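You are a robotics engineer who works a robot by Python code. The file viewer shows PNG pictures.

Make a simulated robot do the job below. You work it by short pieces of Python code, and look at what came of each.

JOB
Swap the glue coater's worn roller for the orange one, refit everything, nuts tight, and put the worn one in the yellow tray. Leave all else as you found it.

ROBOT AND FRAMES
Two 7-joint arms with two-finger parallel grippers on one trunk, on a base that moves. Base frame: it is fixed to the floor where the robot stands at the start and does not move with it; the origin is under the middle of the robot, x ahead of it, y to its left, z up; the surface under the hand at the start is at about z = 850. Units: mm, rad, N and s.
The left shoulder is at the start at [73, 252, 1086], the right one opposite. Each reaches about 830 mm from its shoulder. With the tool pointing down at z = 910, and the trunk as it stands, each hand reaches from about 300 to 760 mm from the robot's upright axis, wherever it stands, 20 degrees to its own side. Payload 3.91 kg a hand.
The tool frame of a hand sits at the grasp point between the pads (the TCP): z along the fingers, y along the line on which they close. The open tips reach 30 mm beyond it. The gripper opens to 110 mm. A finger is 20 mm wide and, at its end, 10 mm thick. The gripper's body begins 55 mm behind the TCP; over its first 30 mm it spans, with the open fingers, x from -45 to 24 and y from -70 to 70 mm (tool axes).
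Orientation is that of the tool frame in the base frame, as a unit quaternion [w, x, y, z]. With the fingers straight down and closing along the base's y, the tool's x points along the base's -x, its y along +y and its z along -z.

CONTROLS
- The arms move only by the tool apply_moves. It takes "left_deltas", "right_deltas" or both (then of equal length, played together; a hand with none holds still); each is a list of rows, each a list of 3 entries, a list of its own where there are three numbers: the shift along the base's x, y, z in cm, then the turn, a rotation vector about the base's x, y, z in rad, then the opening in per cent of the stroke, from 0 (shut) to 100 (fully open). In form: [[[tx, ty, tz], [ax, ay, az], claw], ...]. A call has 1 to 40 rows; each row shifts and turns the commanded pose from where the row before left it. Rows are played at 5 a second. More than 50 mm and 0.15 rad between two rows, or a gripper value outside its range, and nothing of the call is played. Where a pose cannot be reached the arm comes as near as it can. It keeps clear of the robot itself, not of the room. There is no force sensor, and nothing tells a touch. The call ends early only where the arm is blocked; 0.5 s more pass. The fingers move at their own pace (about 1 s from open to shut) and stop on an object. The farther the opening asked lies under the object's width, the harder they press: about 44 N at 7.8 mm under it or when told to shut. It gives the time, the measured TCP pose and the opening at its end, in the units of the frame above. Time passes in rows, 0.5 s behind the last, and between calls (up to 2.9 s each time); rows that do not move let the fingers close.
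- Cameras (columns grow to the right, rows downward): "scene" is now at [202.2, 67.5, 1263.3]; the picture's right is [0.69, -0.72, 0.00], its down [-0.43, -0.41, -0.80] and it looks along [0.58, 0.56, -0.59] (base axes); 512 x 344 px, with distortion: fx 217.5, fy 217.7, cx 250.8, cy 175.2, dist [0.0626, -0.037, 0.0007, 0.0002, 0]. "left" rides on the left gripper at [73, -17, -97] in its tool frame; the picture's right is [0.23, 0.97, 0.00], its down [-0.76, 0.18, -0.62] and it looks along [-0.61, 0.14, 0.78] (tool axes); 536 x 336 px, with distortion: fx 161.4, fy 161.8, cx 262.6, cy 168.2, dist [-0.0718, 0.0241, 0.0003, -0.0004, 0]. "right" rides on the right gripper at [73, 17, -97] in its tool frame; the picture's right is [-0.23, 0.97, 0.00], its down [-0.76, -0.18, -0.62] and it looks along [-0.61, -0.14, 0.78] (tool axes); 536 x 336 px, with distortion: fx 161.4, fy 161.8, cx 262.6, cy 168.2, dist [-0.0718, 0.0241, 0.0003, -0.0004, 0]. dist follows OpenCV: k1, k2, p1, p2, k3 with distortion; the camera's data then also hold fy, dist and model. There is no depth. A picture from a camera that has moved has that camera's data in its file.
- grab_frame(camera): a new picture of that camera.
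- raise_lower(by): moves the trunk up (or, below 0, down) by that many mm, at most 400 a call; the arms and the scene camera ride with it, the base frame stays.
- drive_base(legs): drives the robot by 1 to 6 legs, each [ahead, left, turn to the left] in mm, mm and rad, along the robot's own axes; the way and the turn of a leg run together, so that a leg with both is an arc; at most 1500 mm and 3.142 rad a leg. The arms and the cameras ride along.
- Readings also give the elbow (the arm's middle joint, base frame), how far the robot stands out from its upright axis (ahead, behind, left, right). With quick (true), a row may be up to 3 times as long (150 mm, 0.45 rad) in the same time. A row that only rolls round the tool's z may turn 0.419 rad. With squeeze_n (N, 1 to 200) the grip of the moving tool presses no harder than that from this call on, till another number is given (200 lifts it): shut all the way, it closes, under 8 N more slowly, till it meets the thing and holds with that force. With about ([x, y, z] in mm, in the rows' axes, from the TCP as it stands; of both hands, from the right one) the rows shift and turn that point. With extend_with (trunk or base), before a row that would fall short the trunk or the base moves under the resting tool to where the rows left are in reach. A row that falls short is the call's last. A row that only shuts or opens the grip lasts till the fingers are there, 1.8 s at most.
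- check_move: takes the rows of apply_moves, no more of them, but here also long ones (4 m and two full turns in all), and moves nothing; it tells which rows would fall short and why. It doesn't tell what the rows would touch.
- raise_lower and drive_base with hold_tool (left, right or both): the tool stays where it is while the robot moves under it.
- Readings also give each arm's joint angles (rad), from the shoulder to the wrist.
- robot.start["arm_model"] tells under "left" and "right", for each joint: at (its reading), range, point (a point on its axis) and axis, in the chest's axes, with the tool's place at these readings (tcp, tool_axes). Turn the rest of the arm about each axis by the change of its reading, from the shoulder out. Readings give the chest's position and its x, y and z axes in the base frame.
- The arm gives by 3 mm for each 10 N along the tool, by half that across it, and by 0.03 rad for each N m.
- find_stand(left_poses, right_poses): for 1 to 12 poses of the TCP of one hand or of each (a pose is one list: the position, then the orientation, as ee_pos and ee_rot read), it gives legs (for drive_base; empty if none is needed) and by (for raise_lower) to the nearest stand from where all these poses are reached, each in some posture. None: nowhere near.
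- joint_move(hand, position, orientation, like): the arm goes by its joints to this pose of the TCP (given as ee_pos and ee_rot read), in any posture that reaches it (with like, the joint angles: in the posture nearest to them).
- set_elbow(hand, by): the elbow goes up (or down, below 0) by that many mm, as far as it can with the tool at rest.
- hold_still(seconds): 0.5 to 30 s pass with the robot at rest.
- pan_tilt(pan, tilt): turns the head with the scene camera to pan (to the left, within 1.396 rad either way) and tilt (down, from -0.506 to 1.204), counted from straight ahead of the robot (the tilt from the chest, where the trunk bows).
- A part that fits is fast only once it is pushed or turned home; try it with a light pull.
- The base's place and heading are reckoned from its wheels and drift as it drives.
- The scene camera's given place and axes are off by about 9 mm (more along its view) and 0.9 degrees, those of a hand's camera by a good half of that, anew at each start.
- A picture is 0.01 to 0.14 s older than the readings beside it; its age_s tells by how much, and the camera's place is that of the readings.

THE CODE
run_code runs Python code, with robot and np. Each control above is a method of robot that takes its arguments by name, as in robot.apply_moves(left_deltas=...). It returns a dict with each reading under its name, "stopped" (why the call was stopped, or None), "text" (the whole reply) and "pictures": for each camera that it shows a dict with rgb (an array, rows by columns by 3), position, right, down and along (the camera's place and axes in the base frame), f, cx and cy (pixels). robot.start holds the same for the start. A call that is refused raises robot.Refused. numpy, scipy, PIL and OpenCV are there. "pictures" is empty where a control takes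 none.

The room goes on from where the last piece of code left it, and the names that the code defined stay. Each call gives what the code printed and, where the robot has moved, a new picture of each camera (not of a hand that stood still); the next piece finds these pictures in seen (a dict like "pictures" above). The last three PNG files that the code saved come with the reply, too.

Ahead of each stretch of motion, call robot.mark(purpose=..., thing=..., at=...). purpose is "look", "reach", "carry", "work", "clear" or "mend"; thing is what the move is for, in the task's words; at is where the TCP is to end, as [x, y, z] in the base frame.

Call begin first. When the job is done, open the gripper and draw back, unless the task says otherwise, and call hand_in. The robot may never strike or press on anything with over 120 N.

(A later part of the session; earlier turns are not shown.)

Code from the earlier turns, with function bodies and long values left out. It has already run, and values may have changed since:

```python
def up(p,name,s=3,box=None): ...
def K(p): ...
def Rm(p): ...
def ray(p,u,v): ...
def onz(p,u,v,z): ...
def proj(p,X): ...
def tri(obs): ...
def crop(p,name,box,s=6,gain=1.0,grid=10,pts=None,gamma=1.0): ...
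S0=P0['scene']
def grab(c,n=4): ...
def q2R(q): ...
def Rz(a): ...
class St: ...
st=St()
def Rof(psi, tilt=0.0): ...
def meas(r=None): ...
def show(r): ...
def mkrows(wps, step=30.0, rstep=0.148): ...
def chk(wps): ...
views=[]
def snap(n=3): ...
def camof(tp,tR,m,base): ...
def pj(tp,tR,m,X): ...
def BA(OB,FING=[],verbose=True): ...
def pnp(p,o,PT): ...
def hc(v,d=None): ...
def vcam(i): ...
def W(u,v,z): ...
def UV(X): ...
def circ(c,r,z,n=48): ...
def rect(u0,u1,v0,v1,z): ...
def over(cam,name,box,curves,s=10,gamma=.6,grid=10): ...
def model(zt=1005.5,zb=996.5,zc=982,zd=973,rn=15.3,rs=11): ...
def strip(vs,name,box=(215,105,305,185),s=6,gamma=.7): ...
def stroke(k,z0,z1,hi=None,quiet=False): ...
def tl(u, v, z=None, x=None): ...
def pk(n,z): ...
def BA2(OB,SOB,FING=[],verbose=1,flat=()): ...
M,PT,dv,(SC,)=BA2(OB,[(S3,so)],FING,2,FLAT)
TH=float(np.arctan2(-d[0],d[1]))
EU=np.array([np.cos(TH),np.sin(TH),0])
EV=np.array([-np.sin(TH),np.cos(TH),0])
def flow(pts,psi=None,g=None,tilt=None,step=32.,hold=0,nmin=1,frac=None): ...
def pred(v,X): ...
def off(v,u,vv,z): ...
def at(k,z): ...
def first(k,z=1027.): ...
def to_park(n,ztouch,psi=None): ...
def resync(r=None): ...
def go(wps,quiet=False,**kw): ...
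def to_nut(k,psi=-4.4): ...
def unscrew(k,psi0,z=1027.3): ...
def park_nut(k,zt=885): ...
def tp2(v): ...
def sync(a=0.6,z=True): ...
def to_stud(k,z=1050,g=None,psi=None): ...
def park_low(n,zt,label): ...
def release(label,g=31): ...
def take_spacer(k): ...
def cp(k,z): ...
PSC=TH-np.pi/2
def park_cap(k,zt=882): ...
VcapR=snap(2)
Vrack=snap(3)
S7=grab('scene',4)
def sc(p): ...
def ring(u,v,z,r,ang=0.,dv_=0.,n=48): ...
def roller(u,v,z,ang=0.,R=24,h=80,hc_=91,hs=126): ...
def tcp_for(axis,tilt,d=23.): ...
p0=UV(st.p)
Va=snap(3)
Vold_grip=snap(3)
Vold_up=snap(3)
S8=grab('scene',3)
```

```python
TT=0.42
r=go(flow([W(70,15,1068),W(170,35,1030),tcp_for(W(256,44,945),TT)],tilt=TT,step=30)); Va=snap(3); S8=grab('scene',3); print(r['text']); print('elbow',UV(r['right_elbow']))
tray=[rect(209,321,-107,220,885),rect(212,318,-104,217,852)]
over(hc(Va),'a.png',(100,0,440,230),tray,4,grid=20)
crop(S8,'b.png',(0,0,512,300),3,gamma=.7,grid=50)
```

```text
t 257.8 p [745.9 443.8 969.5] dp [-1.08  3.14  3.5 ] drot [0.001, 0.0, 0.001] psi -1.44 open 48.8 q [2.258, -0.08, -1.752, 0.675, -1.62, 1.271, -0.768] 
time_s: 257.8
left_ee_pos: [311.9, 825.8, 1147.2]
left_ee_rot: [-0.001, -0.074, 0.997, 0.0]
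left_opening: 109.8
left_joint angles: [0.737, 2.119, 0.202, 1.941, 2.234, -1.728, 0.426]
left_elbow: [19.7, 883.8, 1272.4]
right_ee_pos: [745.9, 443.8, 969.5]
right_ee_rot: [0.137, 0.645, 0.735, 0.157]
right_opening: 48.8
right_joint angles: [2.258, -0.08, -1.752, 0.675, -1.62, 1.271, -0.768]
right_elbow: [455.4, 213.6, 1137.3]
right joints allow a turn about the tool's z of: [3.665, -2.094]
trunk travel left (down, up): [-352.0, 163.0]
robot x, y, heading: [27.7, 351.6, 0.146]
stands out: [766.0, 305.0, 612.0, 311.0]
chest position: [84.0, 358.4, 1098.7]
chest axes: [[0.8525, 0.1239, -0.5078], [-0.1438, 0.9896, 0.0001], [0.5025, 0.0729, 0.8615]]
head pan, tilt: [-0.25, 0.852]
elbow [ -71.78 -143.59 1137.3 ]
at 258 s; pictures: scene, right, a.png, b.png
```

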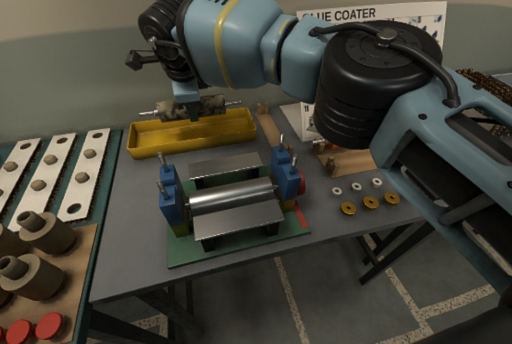

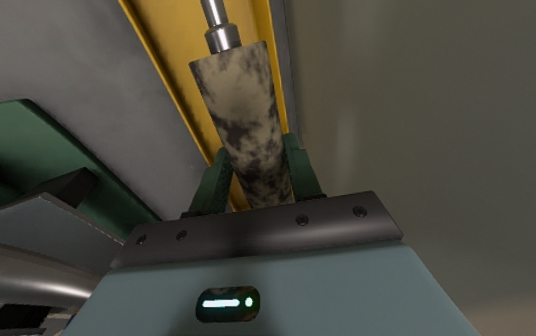

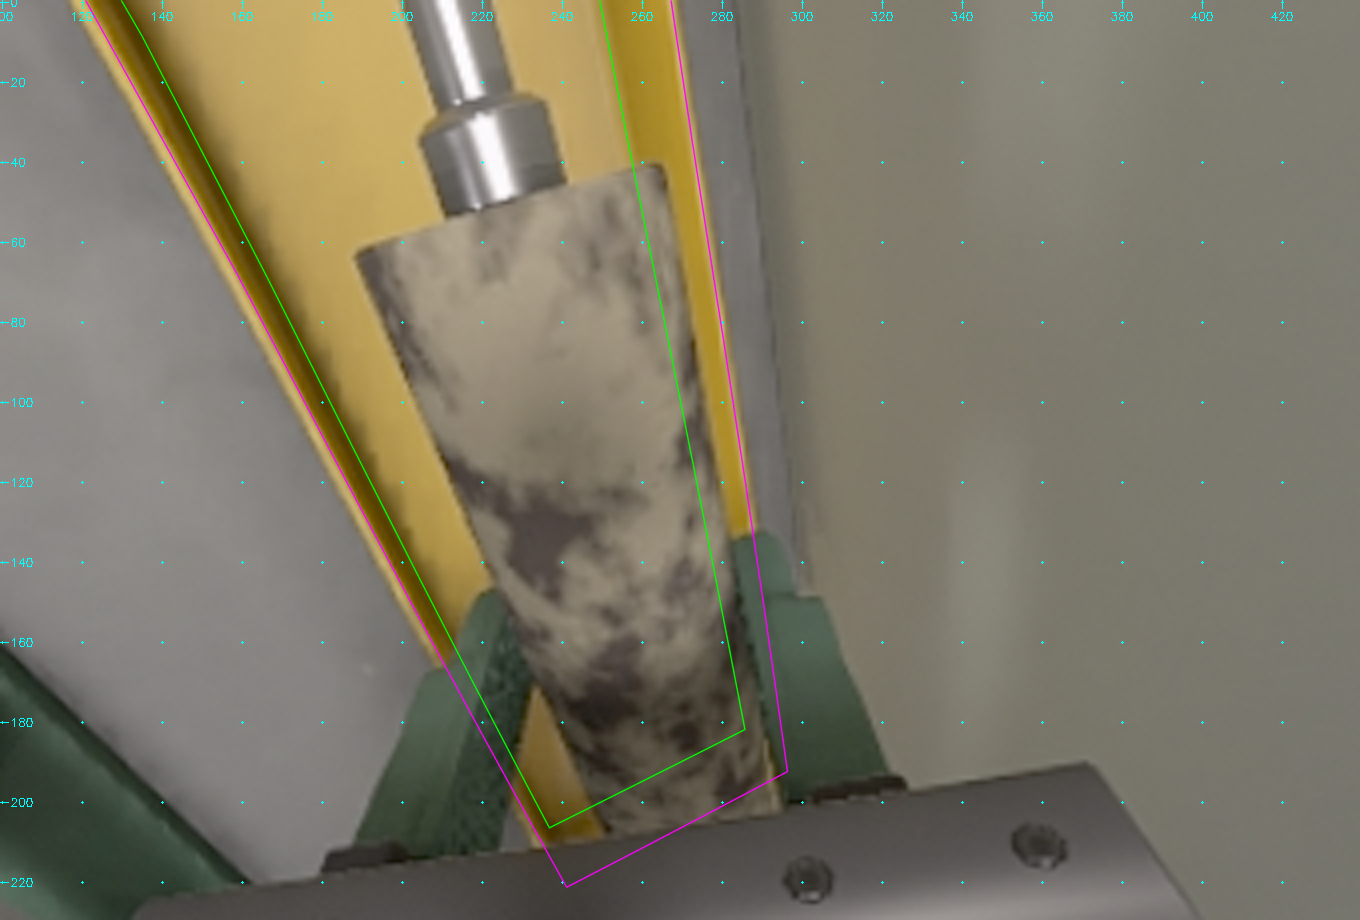

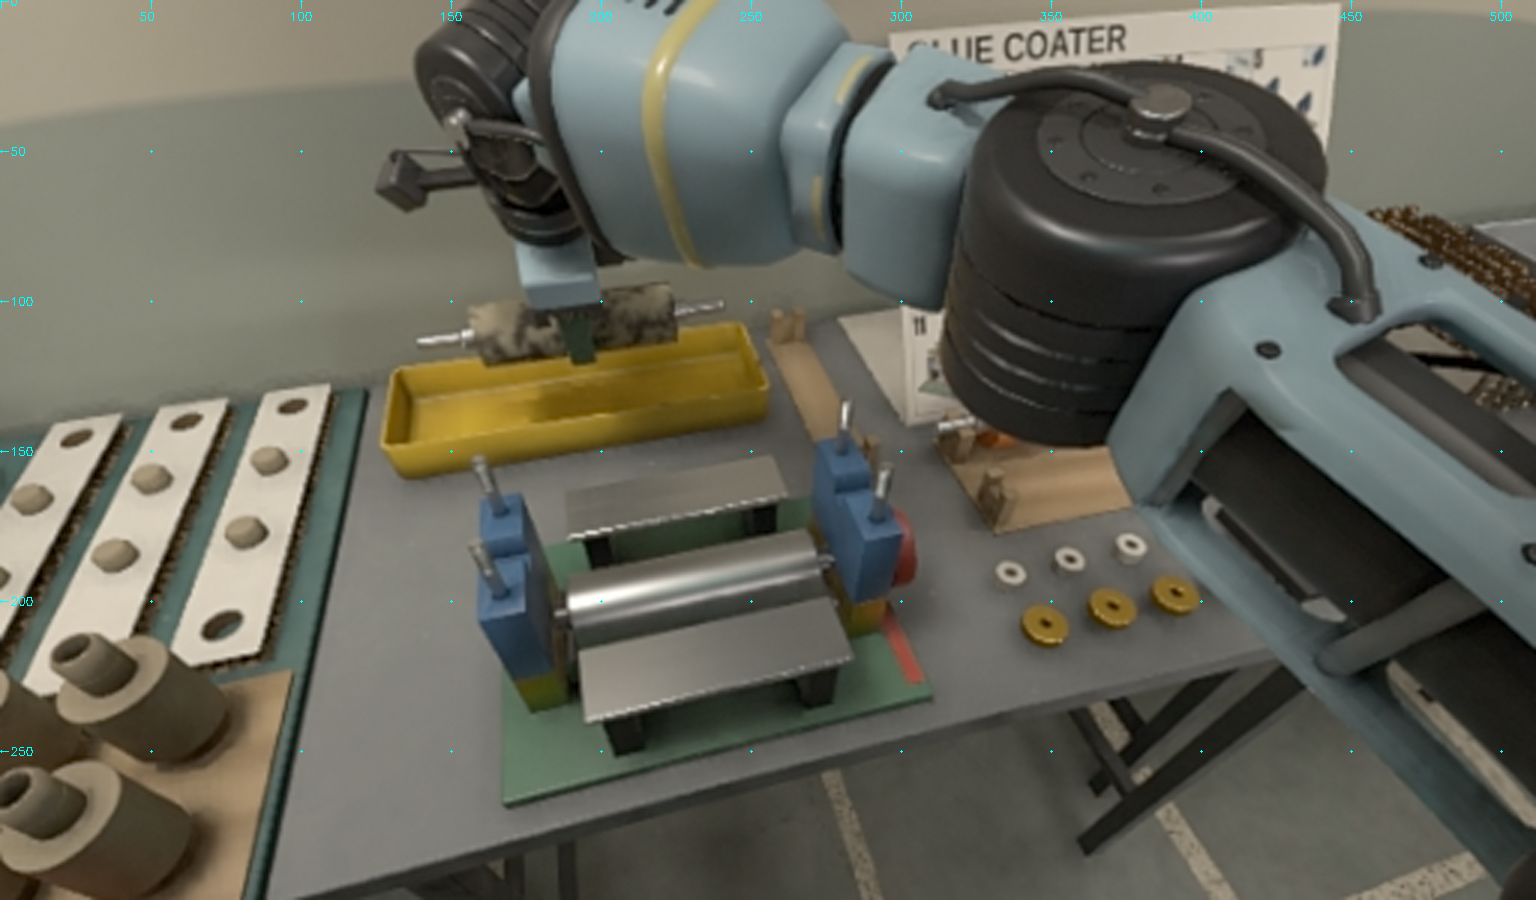

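```python
r=go([dict(p=tcp_for(W(263,44,895),TT),n=3),dict(p=tcp_for(W(264,44,882),TT),n=2),dict(n=1)]); print('elbow',UV(r['right_elbow']))
r=go([dict(p=tcp_for(W(264,44,875.5),TT),n=2),dict(n=1)]); print('elbow',UV(r['right_elbow']))
Va=snap(2); S8=grab('scene',2)
crop(S8,'b.png',(100,40,400,240),4,gamma=.7,grid=50)
```

```text
t 259.5 p [755.9 442.3 903.5] dp [0.99 0.61 0.5 ] drot [0.001, 0.0, 0.001] psi -1.44 open 48.8 q [2.147, -0.106, -1.784, 0.604, -1.658, 1.175, -0.785] 
elbow [ -73.35 -132.4  1099.3 ]
t 260.2 p [755.4 440.6 899.5] dp [ 0.49 -1.09  3.  ] drot [-0.003, -0.001, 0.0] psi -1.44 open 48.8 q [2.14, -0.108, -1.787, 0.602, -1.663, 1.168, -0.784] 
elbow [ -74.58 -135.66 1094.9 ]
at 260 s; pictures: scene, right, b.png
```

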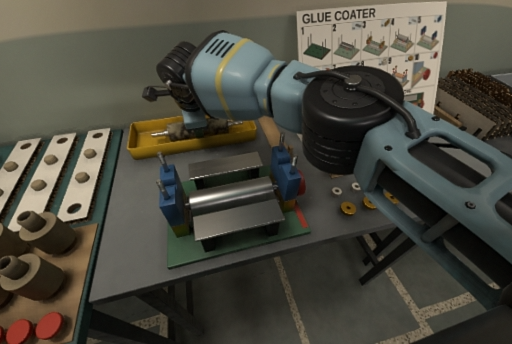

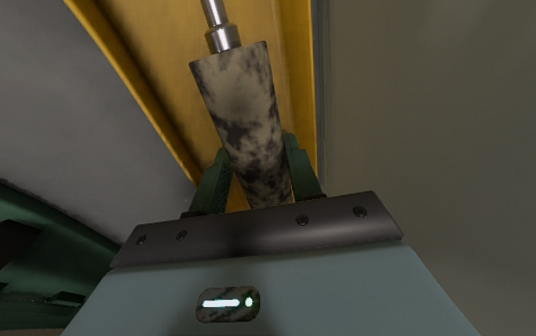

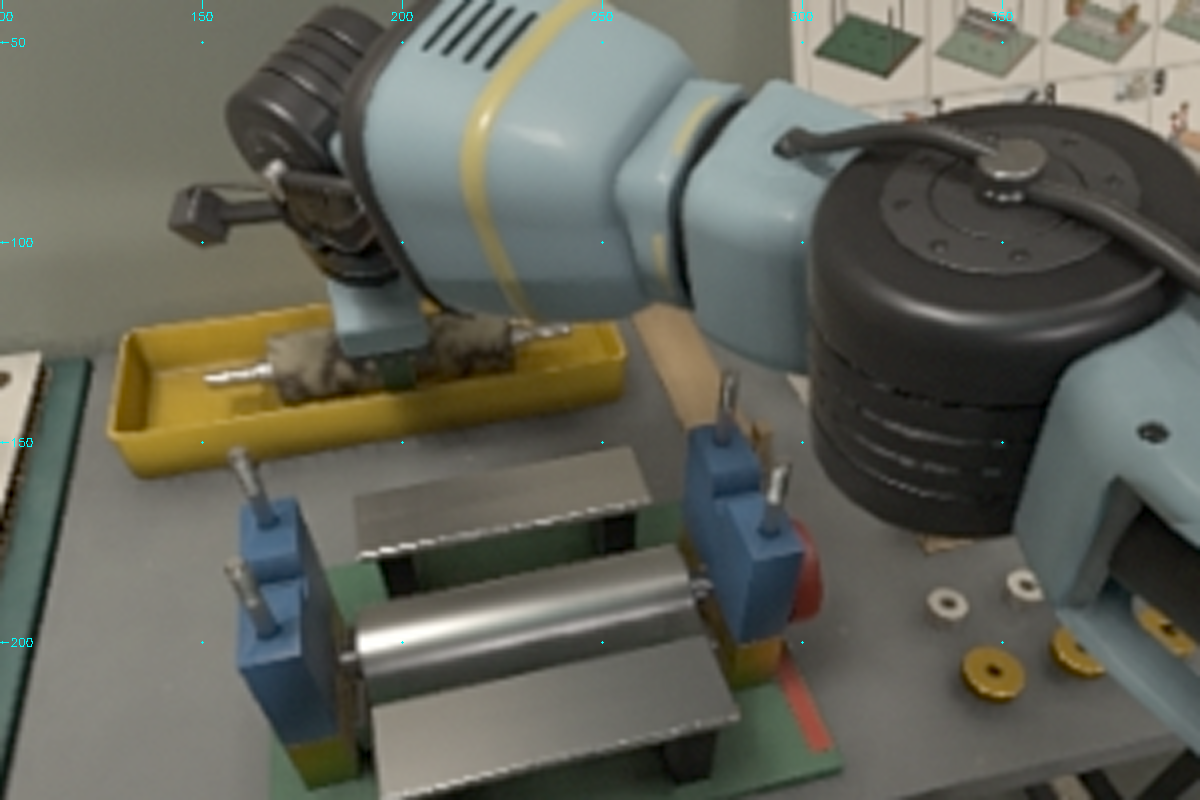

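```python
robot.mark(purpose='clear',thing='worn roller',at=list(tcp_for(W(232,44,965),TT)))
ax=Rof(PSC,TT)[:,2]; p0=st.p+[0,0,2.5]
r=go([dict(p=p0,n=1),dict(g=52,n=1),dict(p=p0-ax*40,n=3),dict(p=p0-ax*90+[0,0,15],g=62,n=2)])
Va=snap(2); S8=grab('scene',2)
crop(Va,'a.png',(100,0,440,230),4,gamma=.7,grid=20)
crop(VcapR,'b.png',(280,130,420,215),8,gamma=.7)
crop([v for v in views if abs(v['tp'][2]-1053.5)<.01 and abs(v['tp'][0]-551.2)<.01][0],'c.png',(80,105,230,200),9,gamma=.7)
```

```text
t 262.3 p [721.3 436.  995.9] dp [ 2.78 -0.96 -0.28] drot [0.005, -0.005, -0.001] psi -1.44 open 67.7 q [2.327, 0.024, -1.738, 0.915, -1.63, 1.316, -0.639]
at 262 s; pictures: scene, right, a.png, b.png, c.png
```

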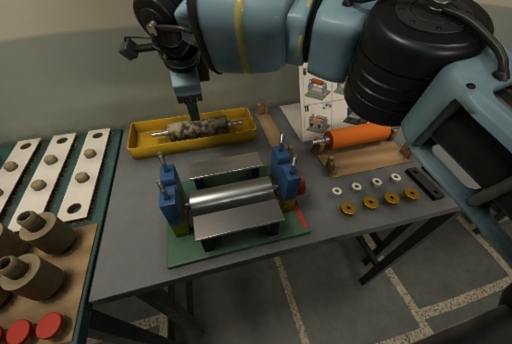

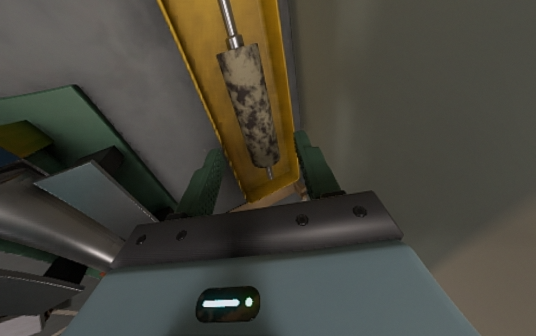

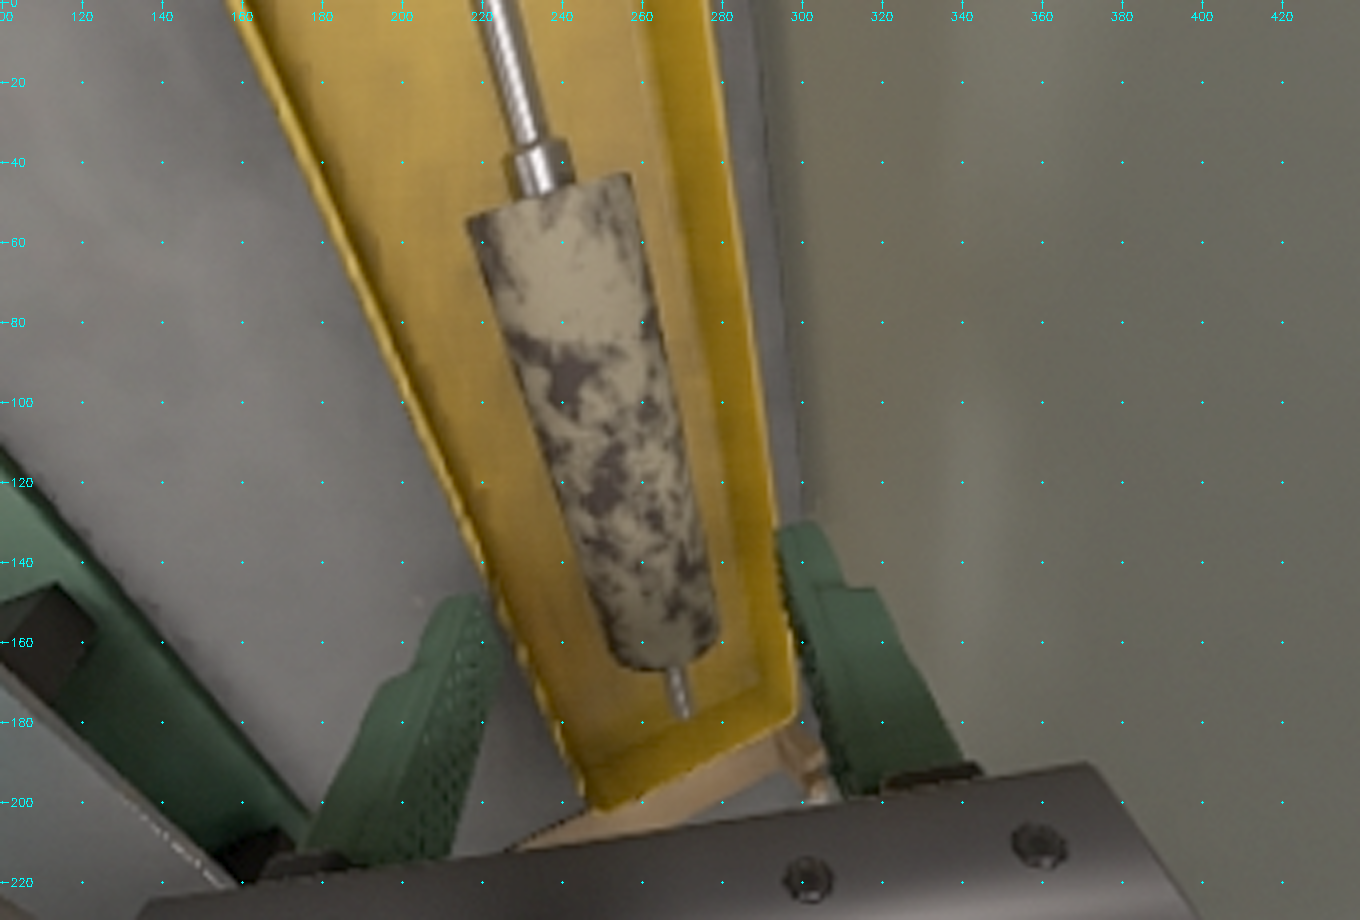

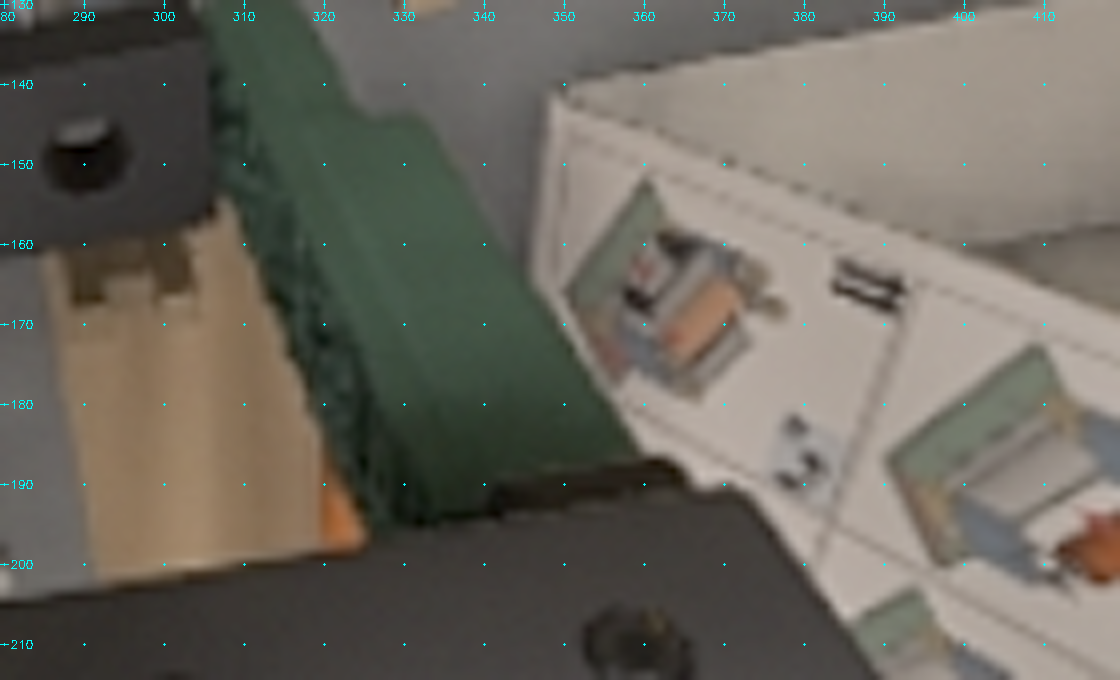

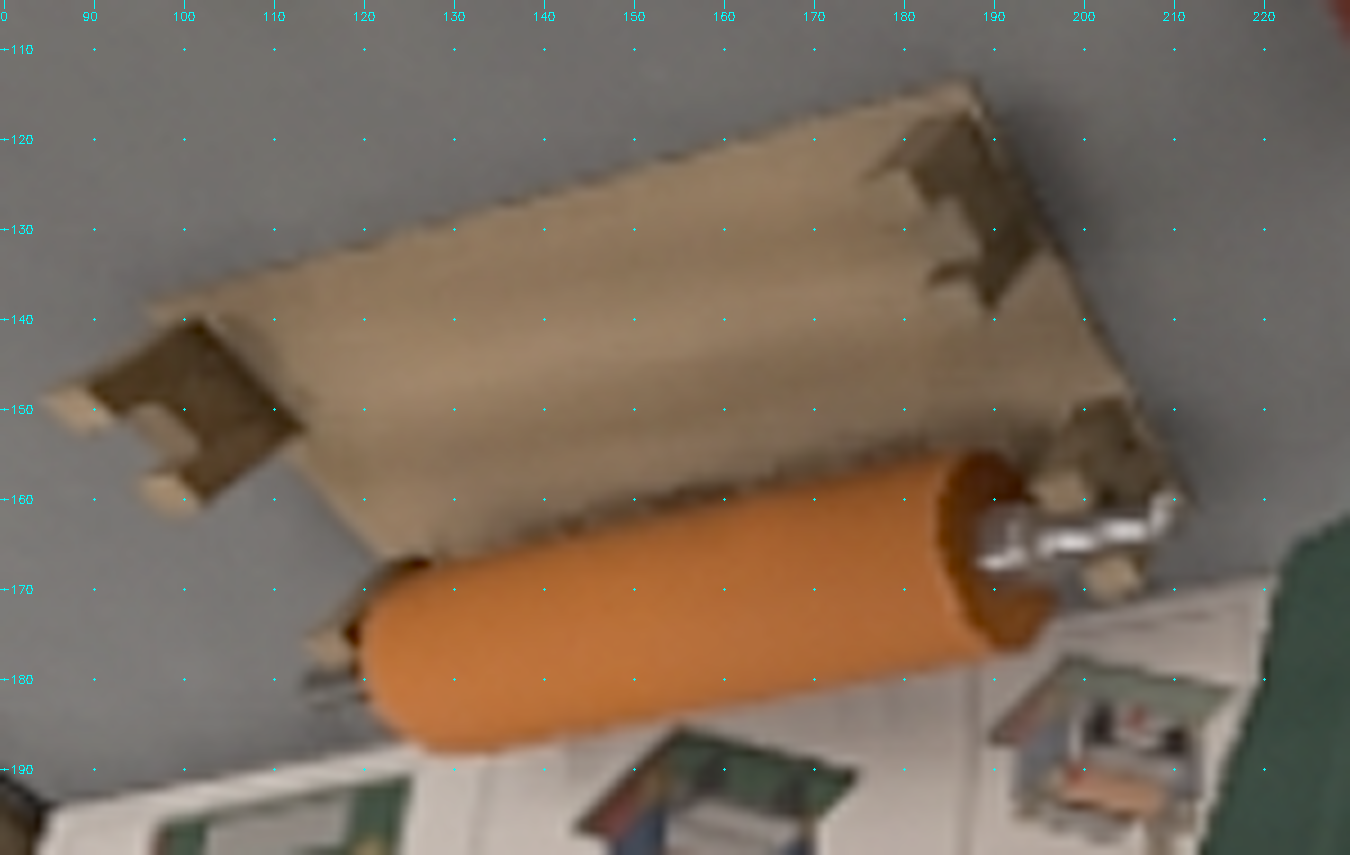

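```python
Vx=[v for v in views if abs(v['tp'][2]-1053.5)<.01 and abs(v['tp'][0]-551.2)<.01][0]; cx=hc(Vx)
for n,o in dict(tipL=[(SC,312.3,141.3),(cx,209,161.7)],tipR=[(SC,400.5,125.5),(cx,113,182),(hc(Vrack),455,183)],faceL=[(SC,328.5,138.7),(cx,190.3,165.5)],shL=[(SC,302,141),(cx,221.5,169),(hc(VcapR),348.5,141.5)]).items():
    X,e=tri(o); print(n,UV(X),np.round(e,1))
print('sheet base',UV(onz(SC,302,141,850)),UV(onz(SC,434,117,850)))
def scb(p):
    return sc(p)
X,e=tri([(SC,296.7,9.3),(sc(S0),401,89.5)]); print('sheet top left',UV(X),e)
m=roller(117,-353,888,R=25,h=76,hc_=88,hs=124)
over(cx,'a.png',(100,140,225,200),m,10)
over(SC,'b.png',(300,110,420,165),m,10)
over(hc(Vrack),'c.png',(400,0,536,200),m,5)
```

```text
tipL [ 120.2  -230.93  884.74] [1.2 1.2]
tipR [ 124.84 -488.86  879.18] [0.5 0.8 0.6]
faceL [ 121.15 -275.68  882.84] [0.7 0.7]
shL [ 164.58 -228.45  852.2 ] [2.  2.6 1.3]
sheet base [ 165.31 -227.58  850.  ] [ 166.38 -654.15  850.  ]
sheet top left [ 311.12 -226.45 1113.08] [0.016746770447681466, 0.016746770447965038]
code15:16: RuntimeWarning: invalid value encountered in cast
  cv2.polylines(im,[np.round(uv*16).astype(np.int32)],False,cols[i%6],1,cv2.LINE_AA,4)
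at 262 s; pictures: a.png, b.png, c.png
```

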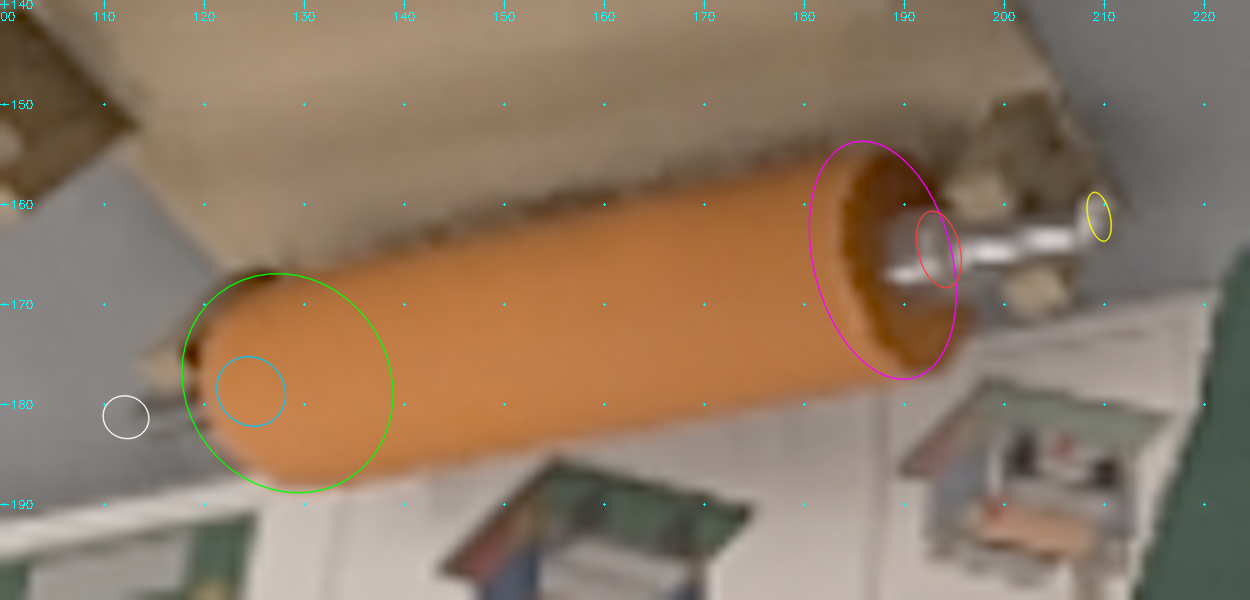

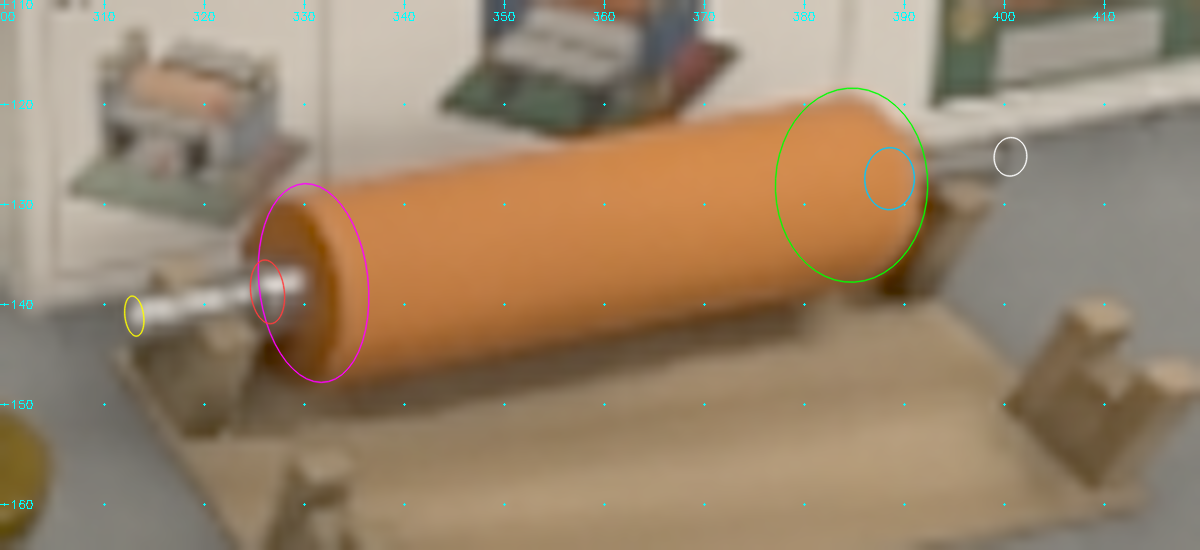

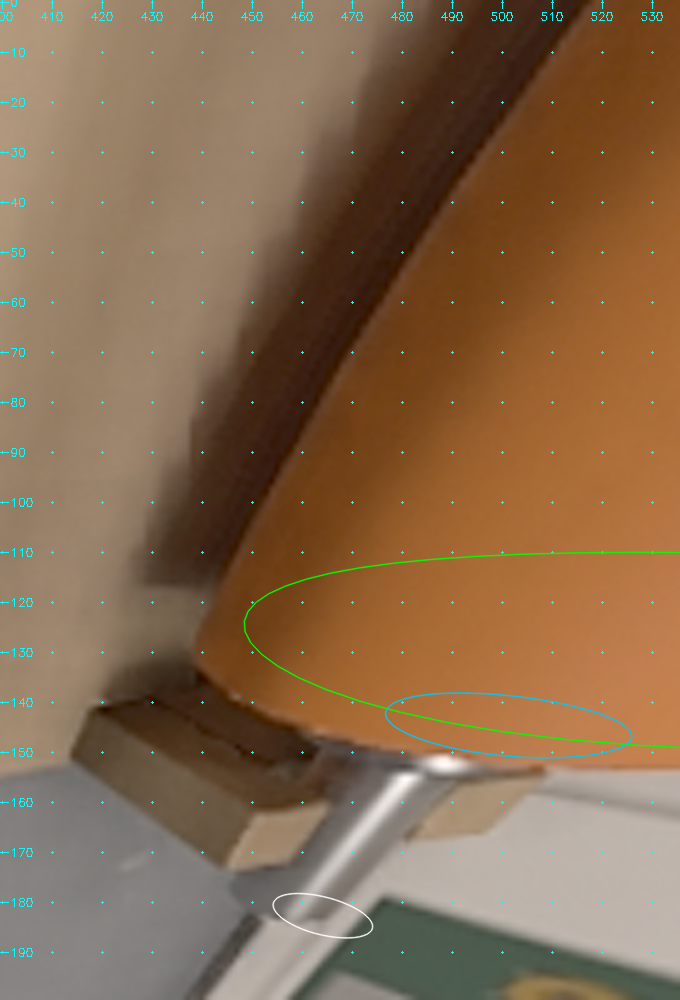

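```python
TO=0.2
robot.mark(purpose='reach',thing='orange roller',at=list(tcp_for(W(120,-355,884),TO)))
r=go(flow([W(185,0,1025),W(125,-150,1030),W(105,-310,1005),tcp_for(W(110,-355,940),TO)],tilt=TO,g=57,step=32)+[dict(p=tcp_for(W(111,-355,930),TO),n=2)]); Vo1=snap(3); S8=grab('scene',2)
m=roller(120,-355,884,R=25,h=78,hc_=90,hs=125)
over(hc(Vo1),'a.png',(160,0,360,220),m,5)
crop(S8,'b.png',(290,0,470,200),5,gamma=.7,grid=50)
```

```text
t 266.0 p [659.6  26.3 952.7] dp [ 0.23 -0.62  0.16] drot [0.006, 0.0, -0.001] psi -1.44 open 62.9 q [2.396, 1.063, -1.824, 1.569, -1.525, 1.396, -1.061]
at 266 s; pictures: scene, right, a.png, b.png
```

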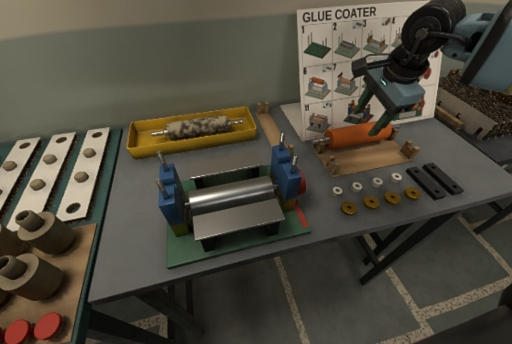

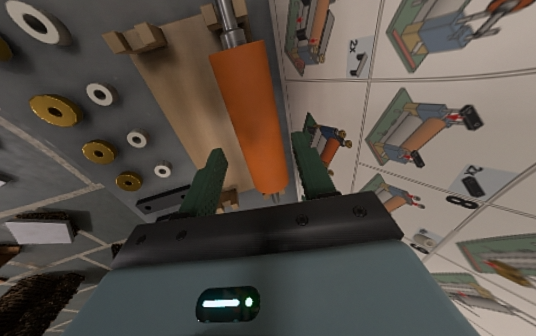

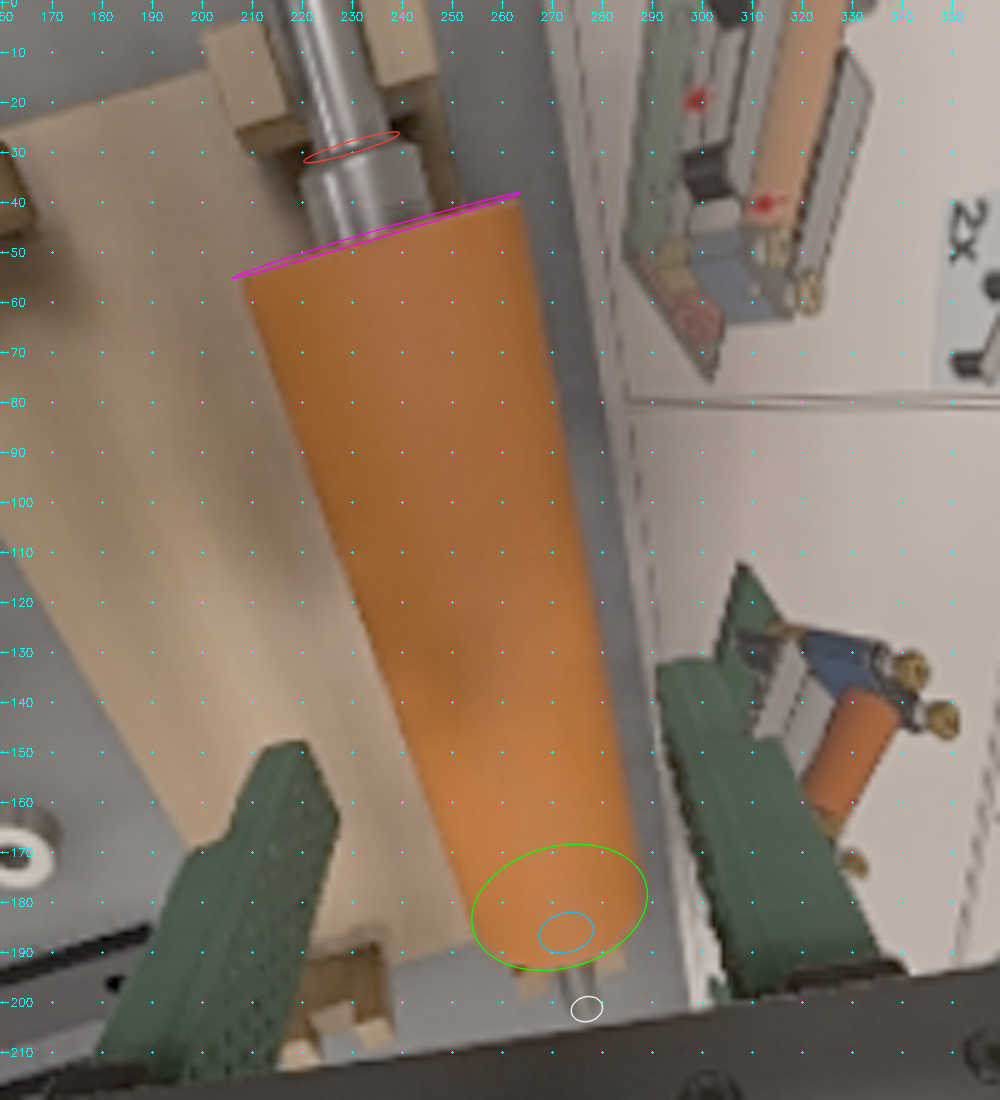

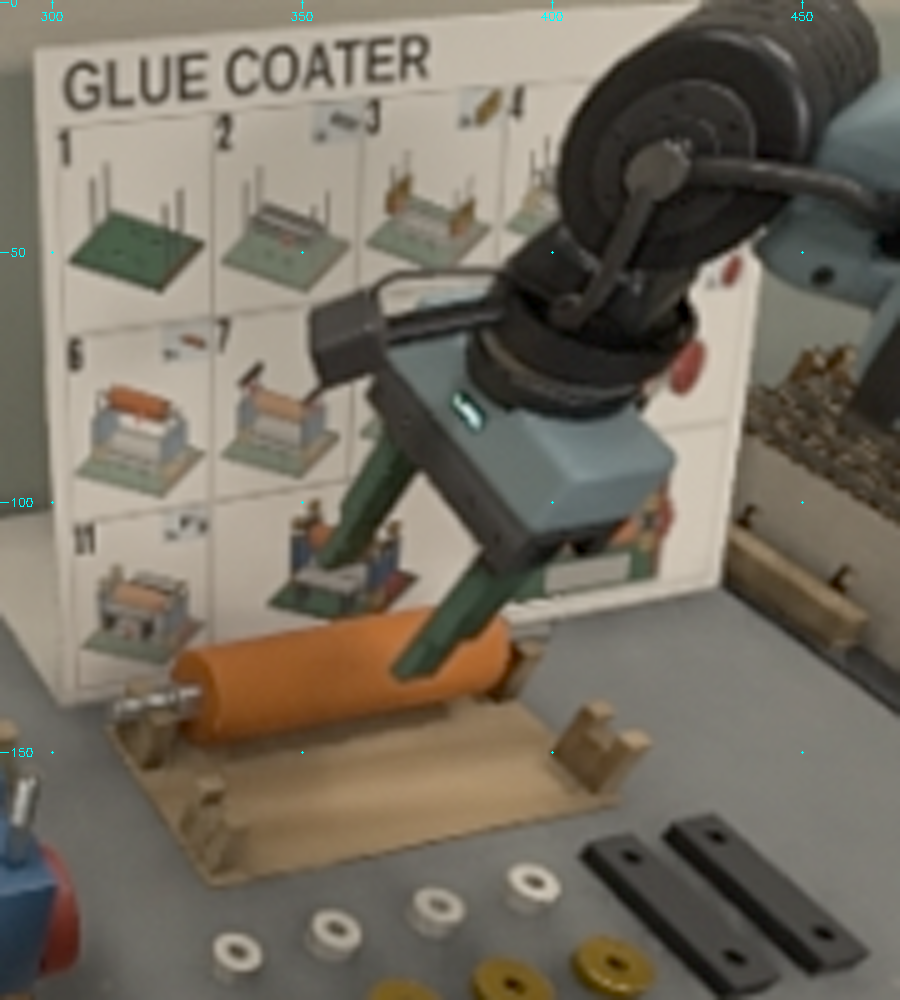

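```python
A=W(120,-355,884)
r=go([dict(p=tcp_for(A,TO,34),n=3),dict(p=tcp_for(A,TO,22),n=2),dict(n=1)]); Vn_open=snap(3)
r=go([dict(g=30,n=1)]); Vn_grip=snap(3)
robot.mark(purpose='carry',thing='orange roller',at=list(W(1,0,982)))
p0=st.p.copy()
r=go([dict(p=p0+[0,0,12],n=2),dict(p=p0+[0,0,50]-8*EU,n=2)]); Vn_up=snap(3)
strip([Vold_up,Vn_open,Vn_up],'a.png',(170,0,310,215),4)
```

```text
t 267.4 p [669.4  29.  905.1] dp [ 0.91  0.9  -0.46] drot [0.006, 0.0, -0.001] psi -1.44 open 62.9 q [2.325, 1.035, -1.874, 1.536, -1.55, 1.285, -1.061] 
t 268.2 p [670.   28.4 904.7] dp [ 1.51  0.3  -0.86] drot [0.004, 0.001, -0.001] psi -1.44 open 49.5 q [2.325, 1.037, -1.874, 1.538, -1.55, 1.286, -1.061] 
t 269.4 p [656.7  27.2 953.3] dp [-3.86  0.13 -2.26] drot [0.006, 0.0, -0.001] psi -1.44 open 49.3 q [2.402, 1.068, -1.826, 1.58, -1.525, 1.398, -1.056]
at 269 s; pictures: scene, right, a.png
```

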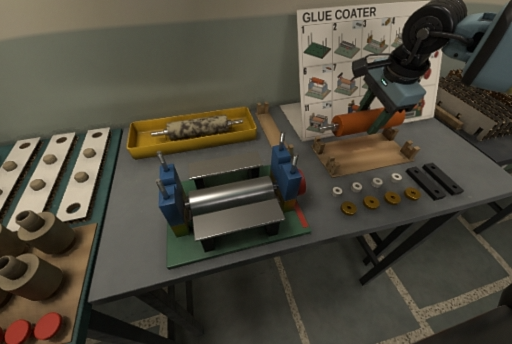

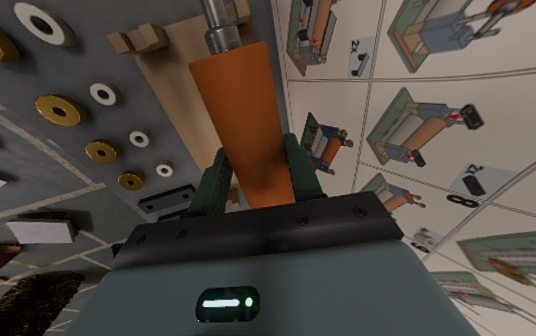

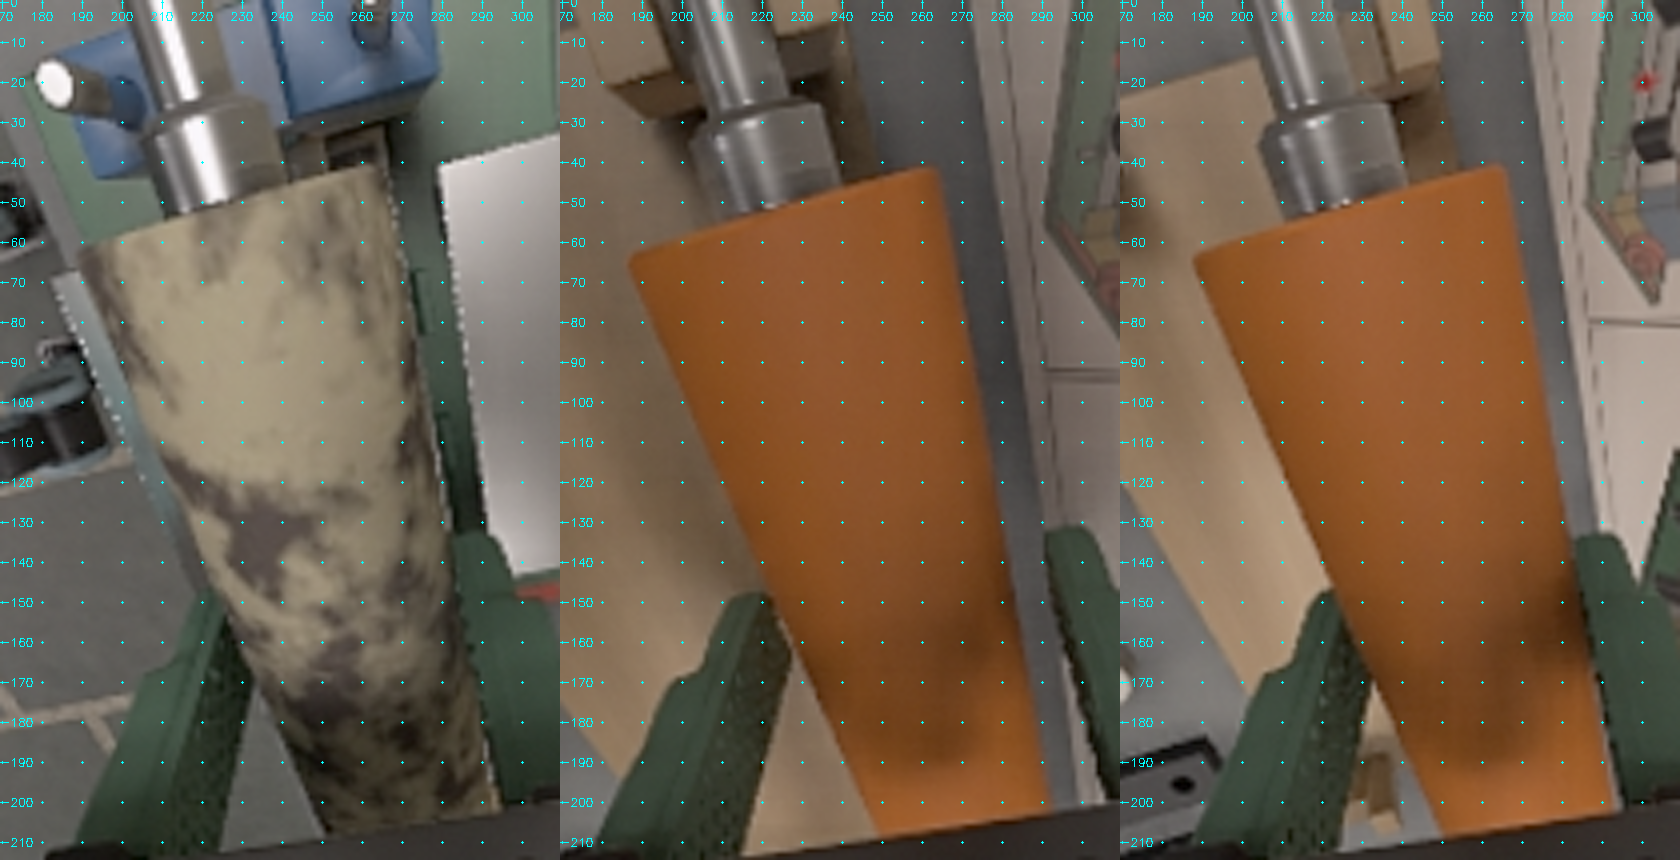

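```python
r=go(flow([W(95,-350,1020),W(55,-270,1072),W(10,-130,1080),W(1,-20,1072),W(1,0,1045)],tilt=0,step=30)+[dict(p=W(1,0,1015),n=3),dict(p=W(1,0,1004),n=2),dict(n=1)]); Vn1=snap(3); S8=grab('scene',3)
strip([Vold_grip,Vn1],'a.png',(160,0,310,110),5)
crop(S8,'b.png',(140,115,320,220),8,gamma=.7)
```

```text
t 274.1 p [ 511.8  367.  1003.9] dp [ 2.73  1.63 -0.1 ] drot [0.004, 0.002, -0.003] psi -1.44 open 49.3 q [2.494, 0.365, -1.742, 1.717, -1.213, 1.491, -0.246]
at 274 s; pictures: scene, right, a.png, b.png
```

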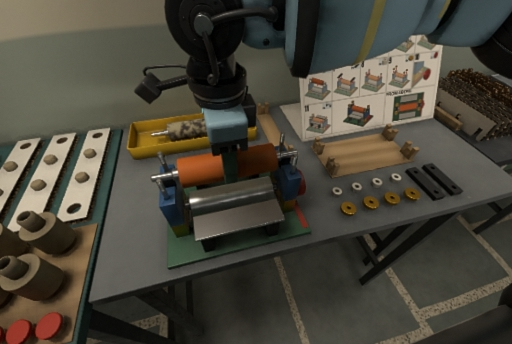

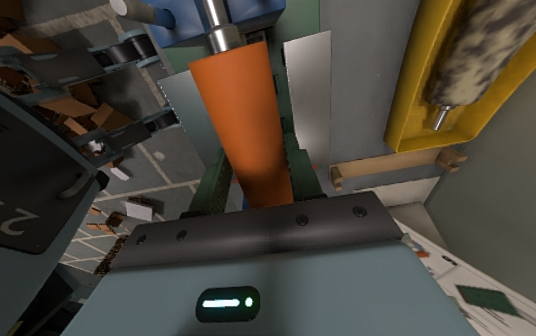

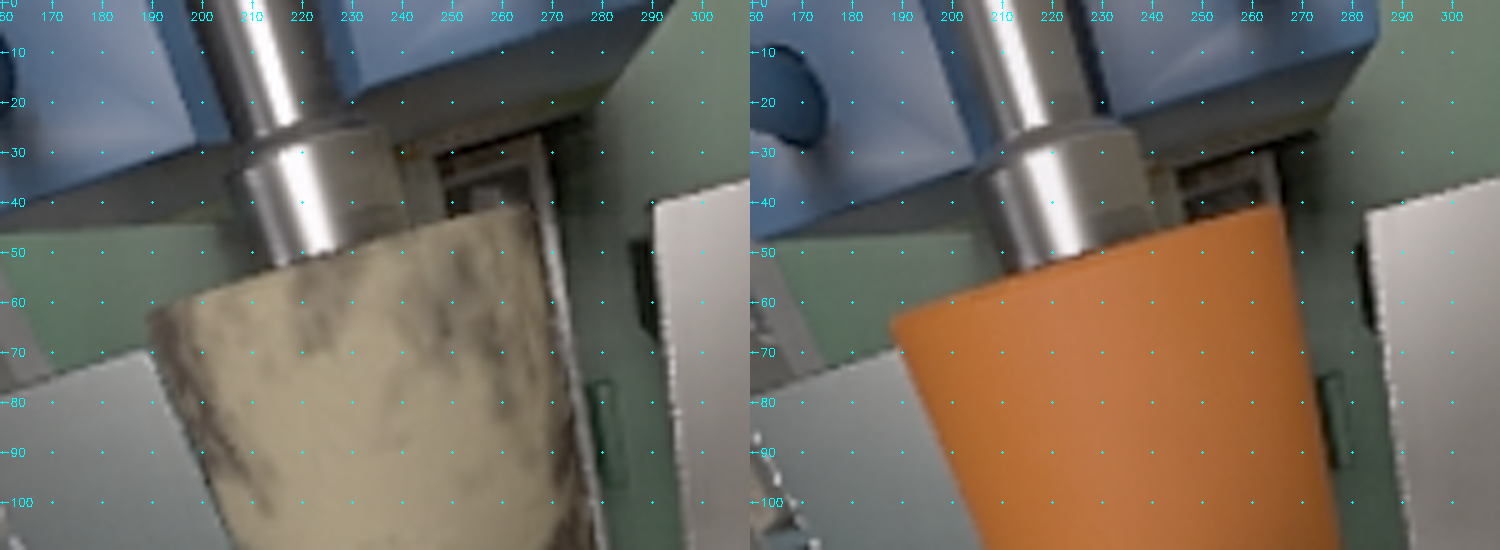

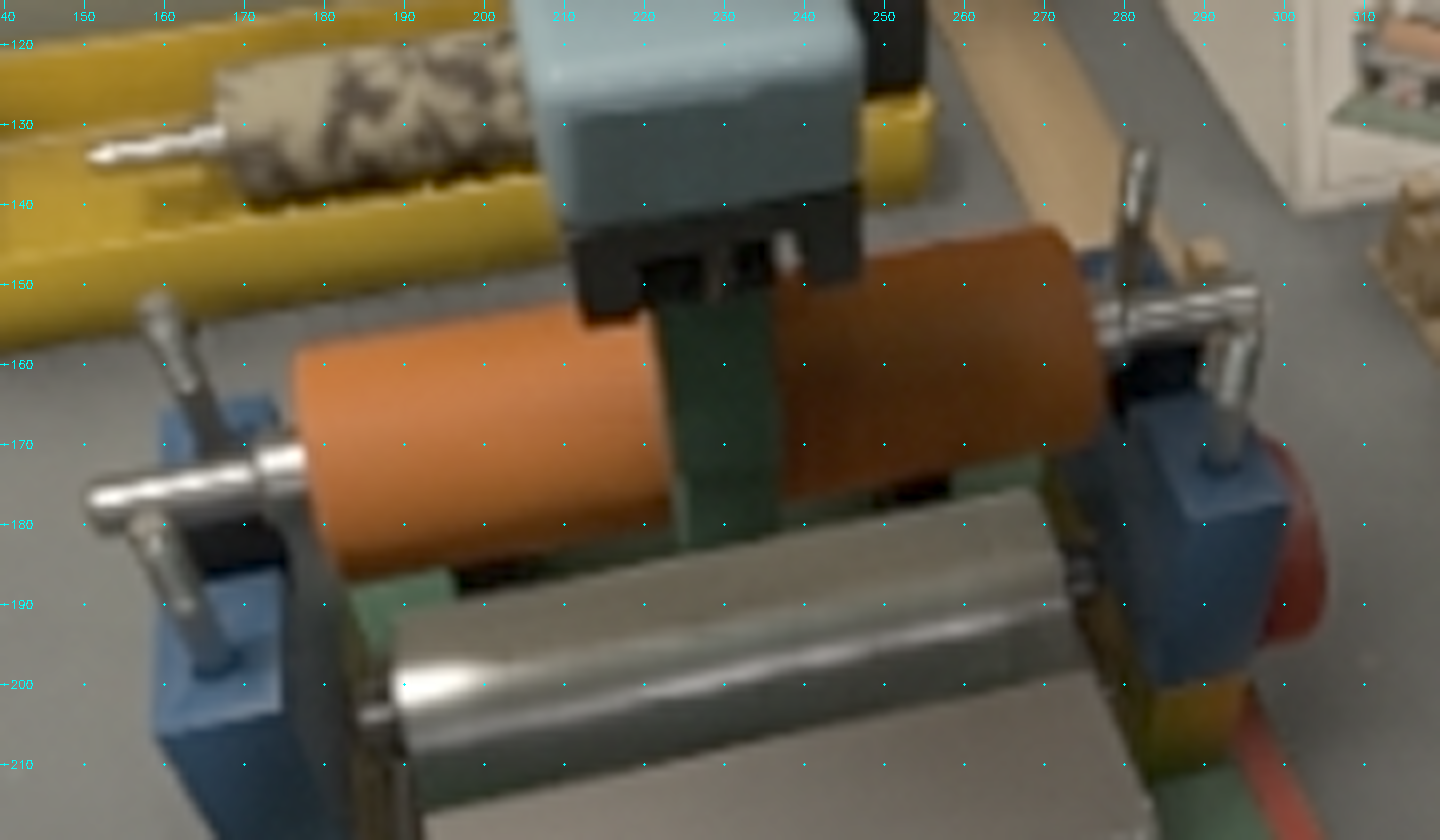

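```python
def rel(v,u,vv,z): 
    X=onz(hc(v),u,vv,z)-v['tp']; return np.array([X@EU,X@EV])
for n,a,b,z in [('slotF',(198.5,28.5),(204.2,32.7),969.5),('slotB',(231,19),(232,23.3),969.5),('t2',(290.3,39.7),(282.9,42),919)]:
    print(n,rel(Vold_grip,*a,z),rel(Vn1,*b,z))
print(UV(Vold_grip['tp']),UV(Vn1['tp']),UV(tp2(Vold_grip)),UV(tp2(Vn1)))
```

```text
slotF [-8.89 89.44] [-12.03  89.46]
slotB [ 9.1  88.96] [ 6.75 89.57]
t2 [44.43 72.71] [41.1  72.11]
[  0.5   1.4 982.8] [   3.91    1.26 1003.9 ] [ -0.09   2.65 984.16] [   2.87    1.44 1004.9 ]
at 274 s; pictures: none, as the robot has not moved
```

```python
st.p+=1.5*EU+0.8*EV   # part of the offset is in my own tally
r=go([dict(p=W(-0.2,0.3,998),n=2),dict(n=1)]); Vn2=snap(2)
strip([Vold_grip,Vn2],'a.png',(160,0,310,110),5)
```

```text
t 274.9 p [508.3 364.2 998.5] dp [ 0.46 -1.32  0.5 ] drot [0.004, -0.001, -0.003] psi -1.44 open 49.3 q [2.487, 0.372, -1.747, 1.737, -1.223, 1.478, -0.236]
at 275 s; pictures: scene, right, a.png
```

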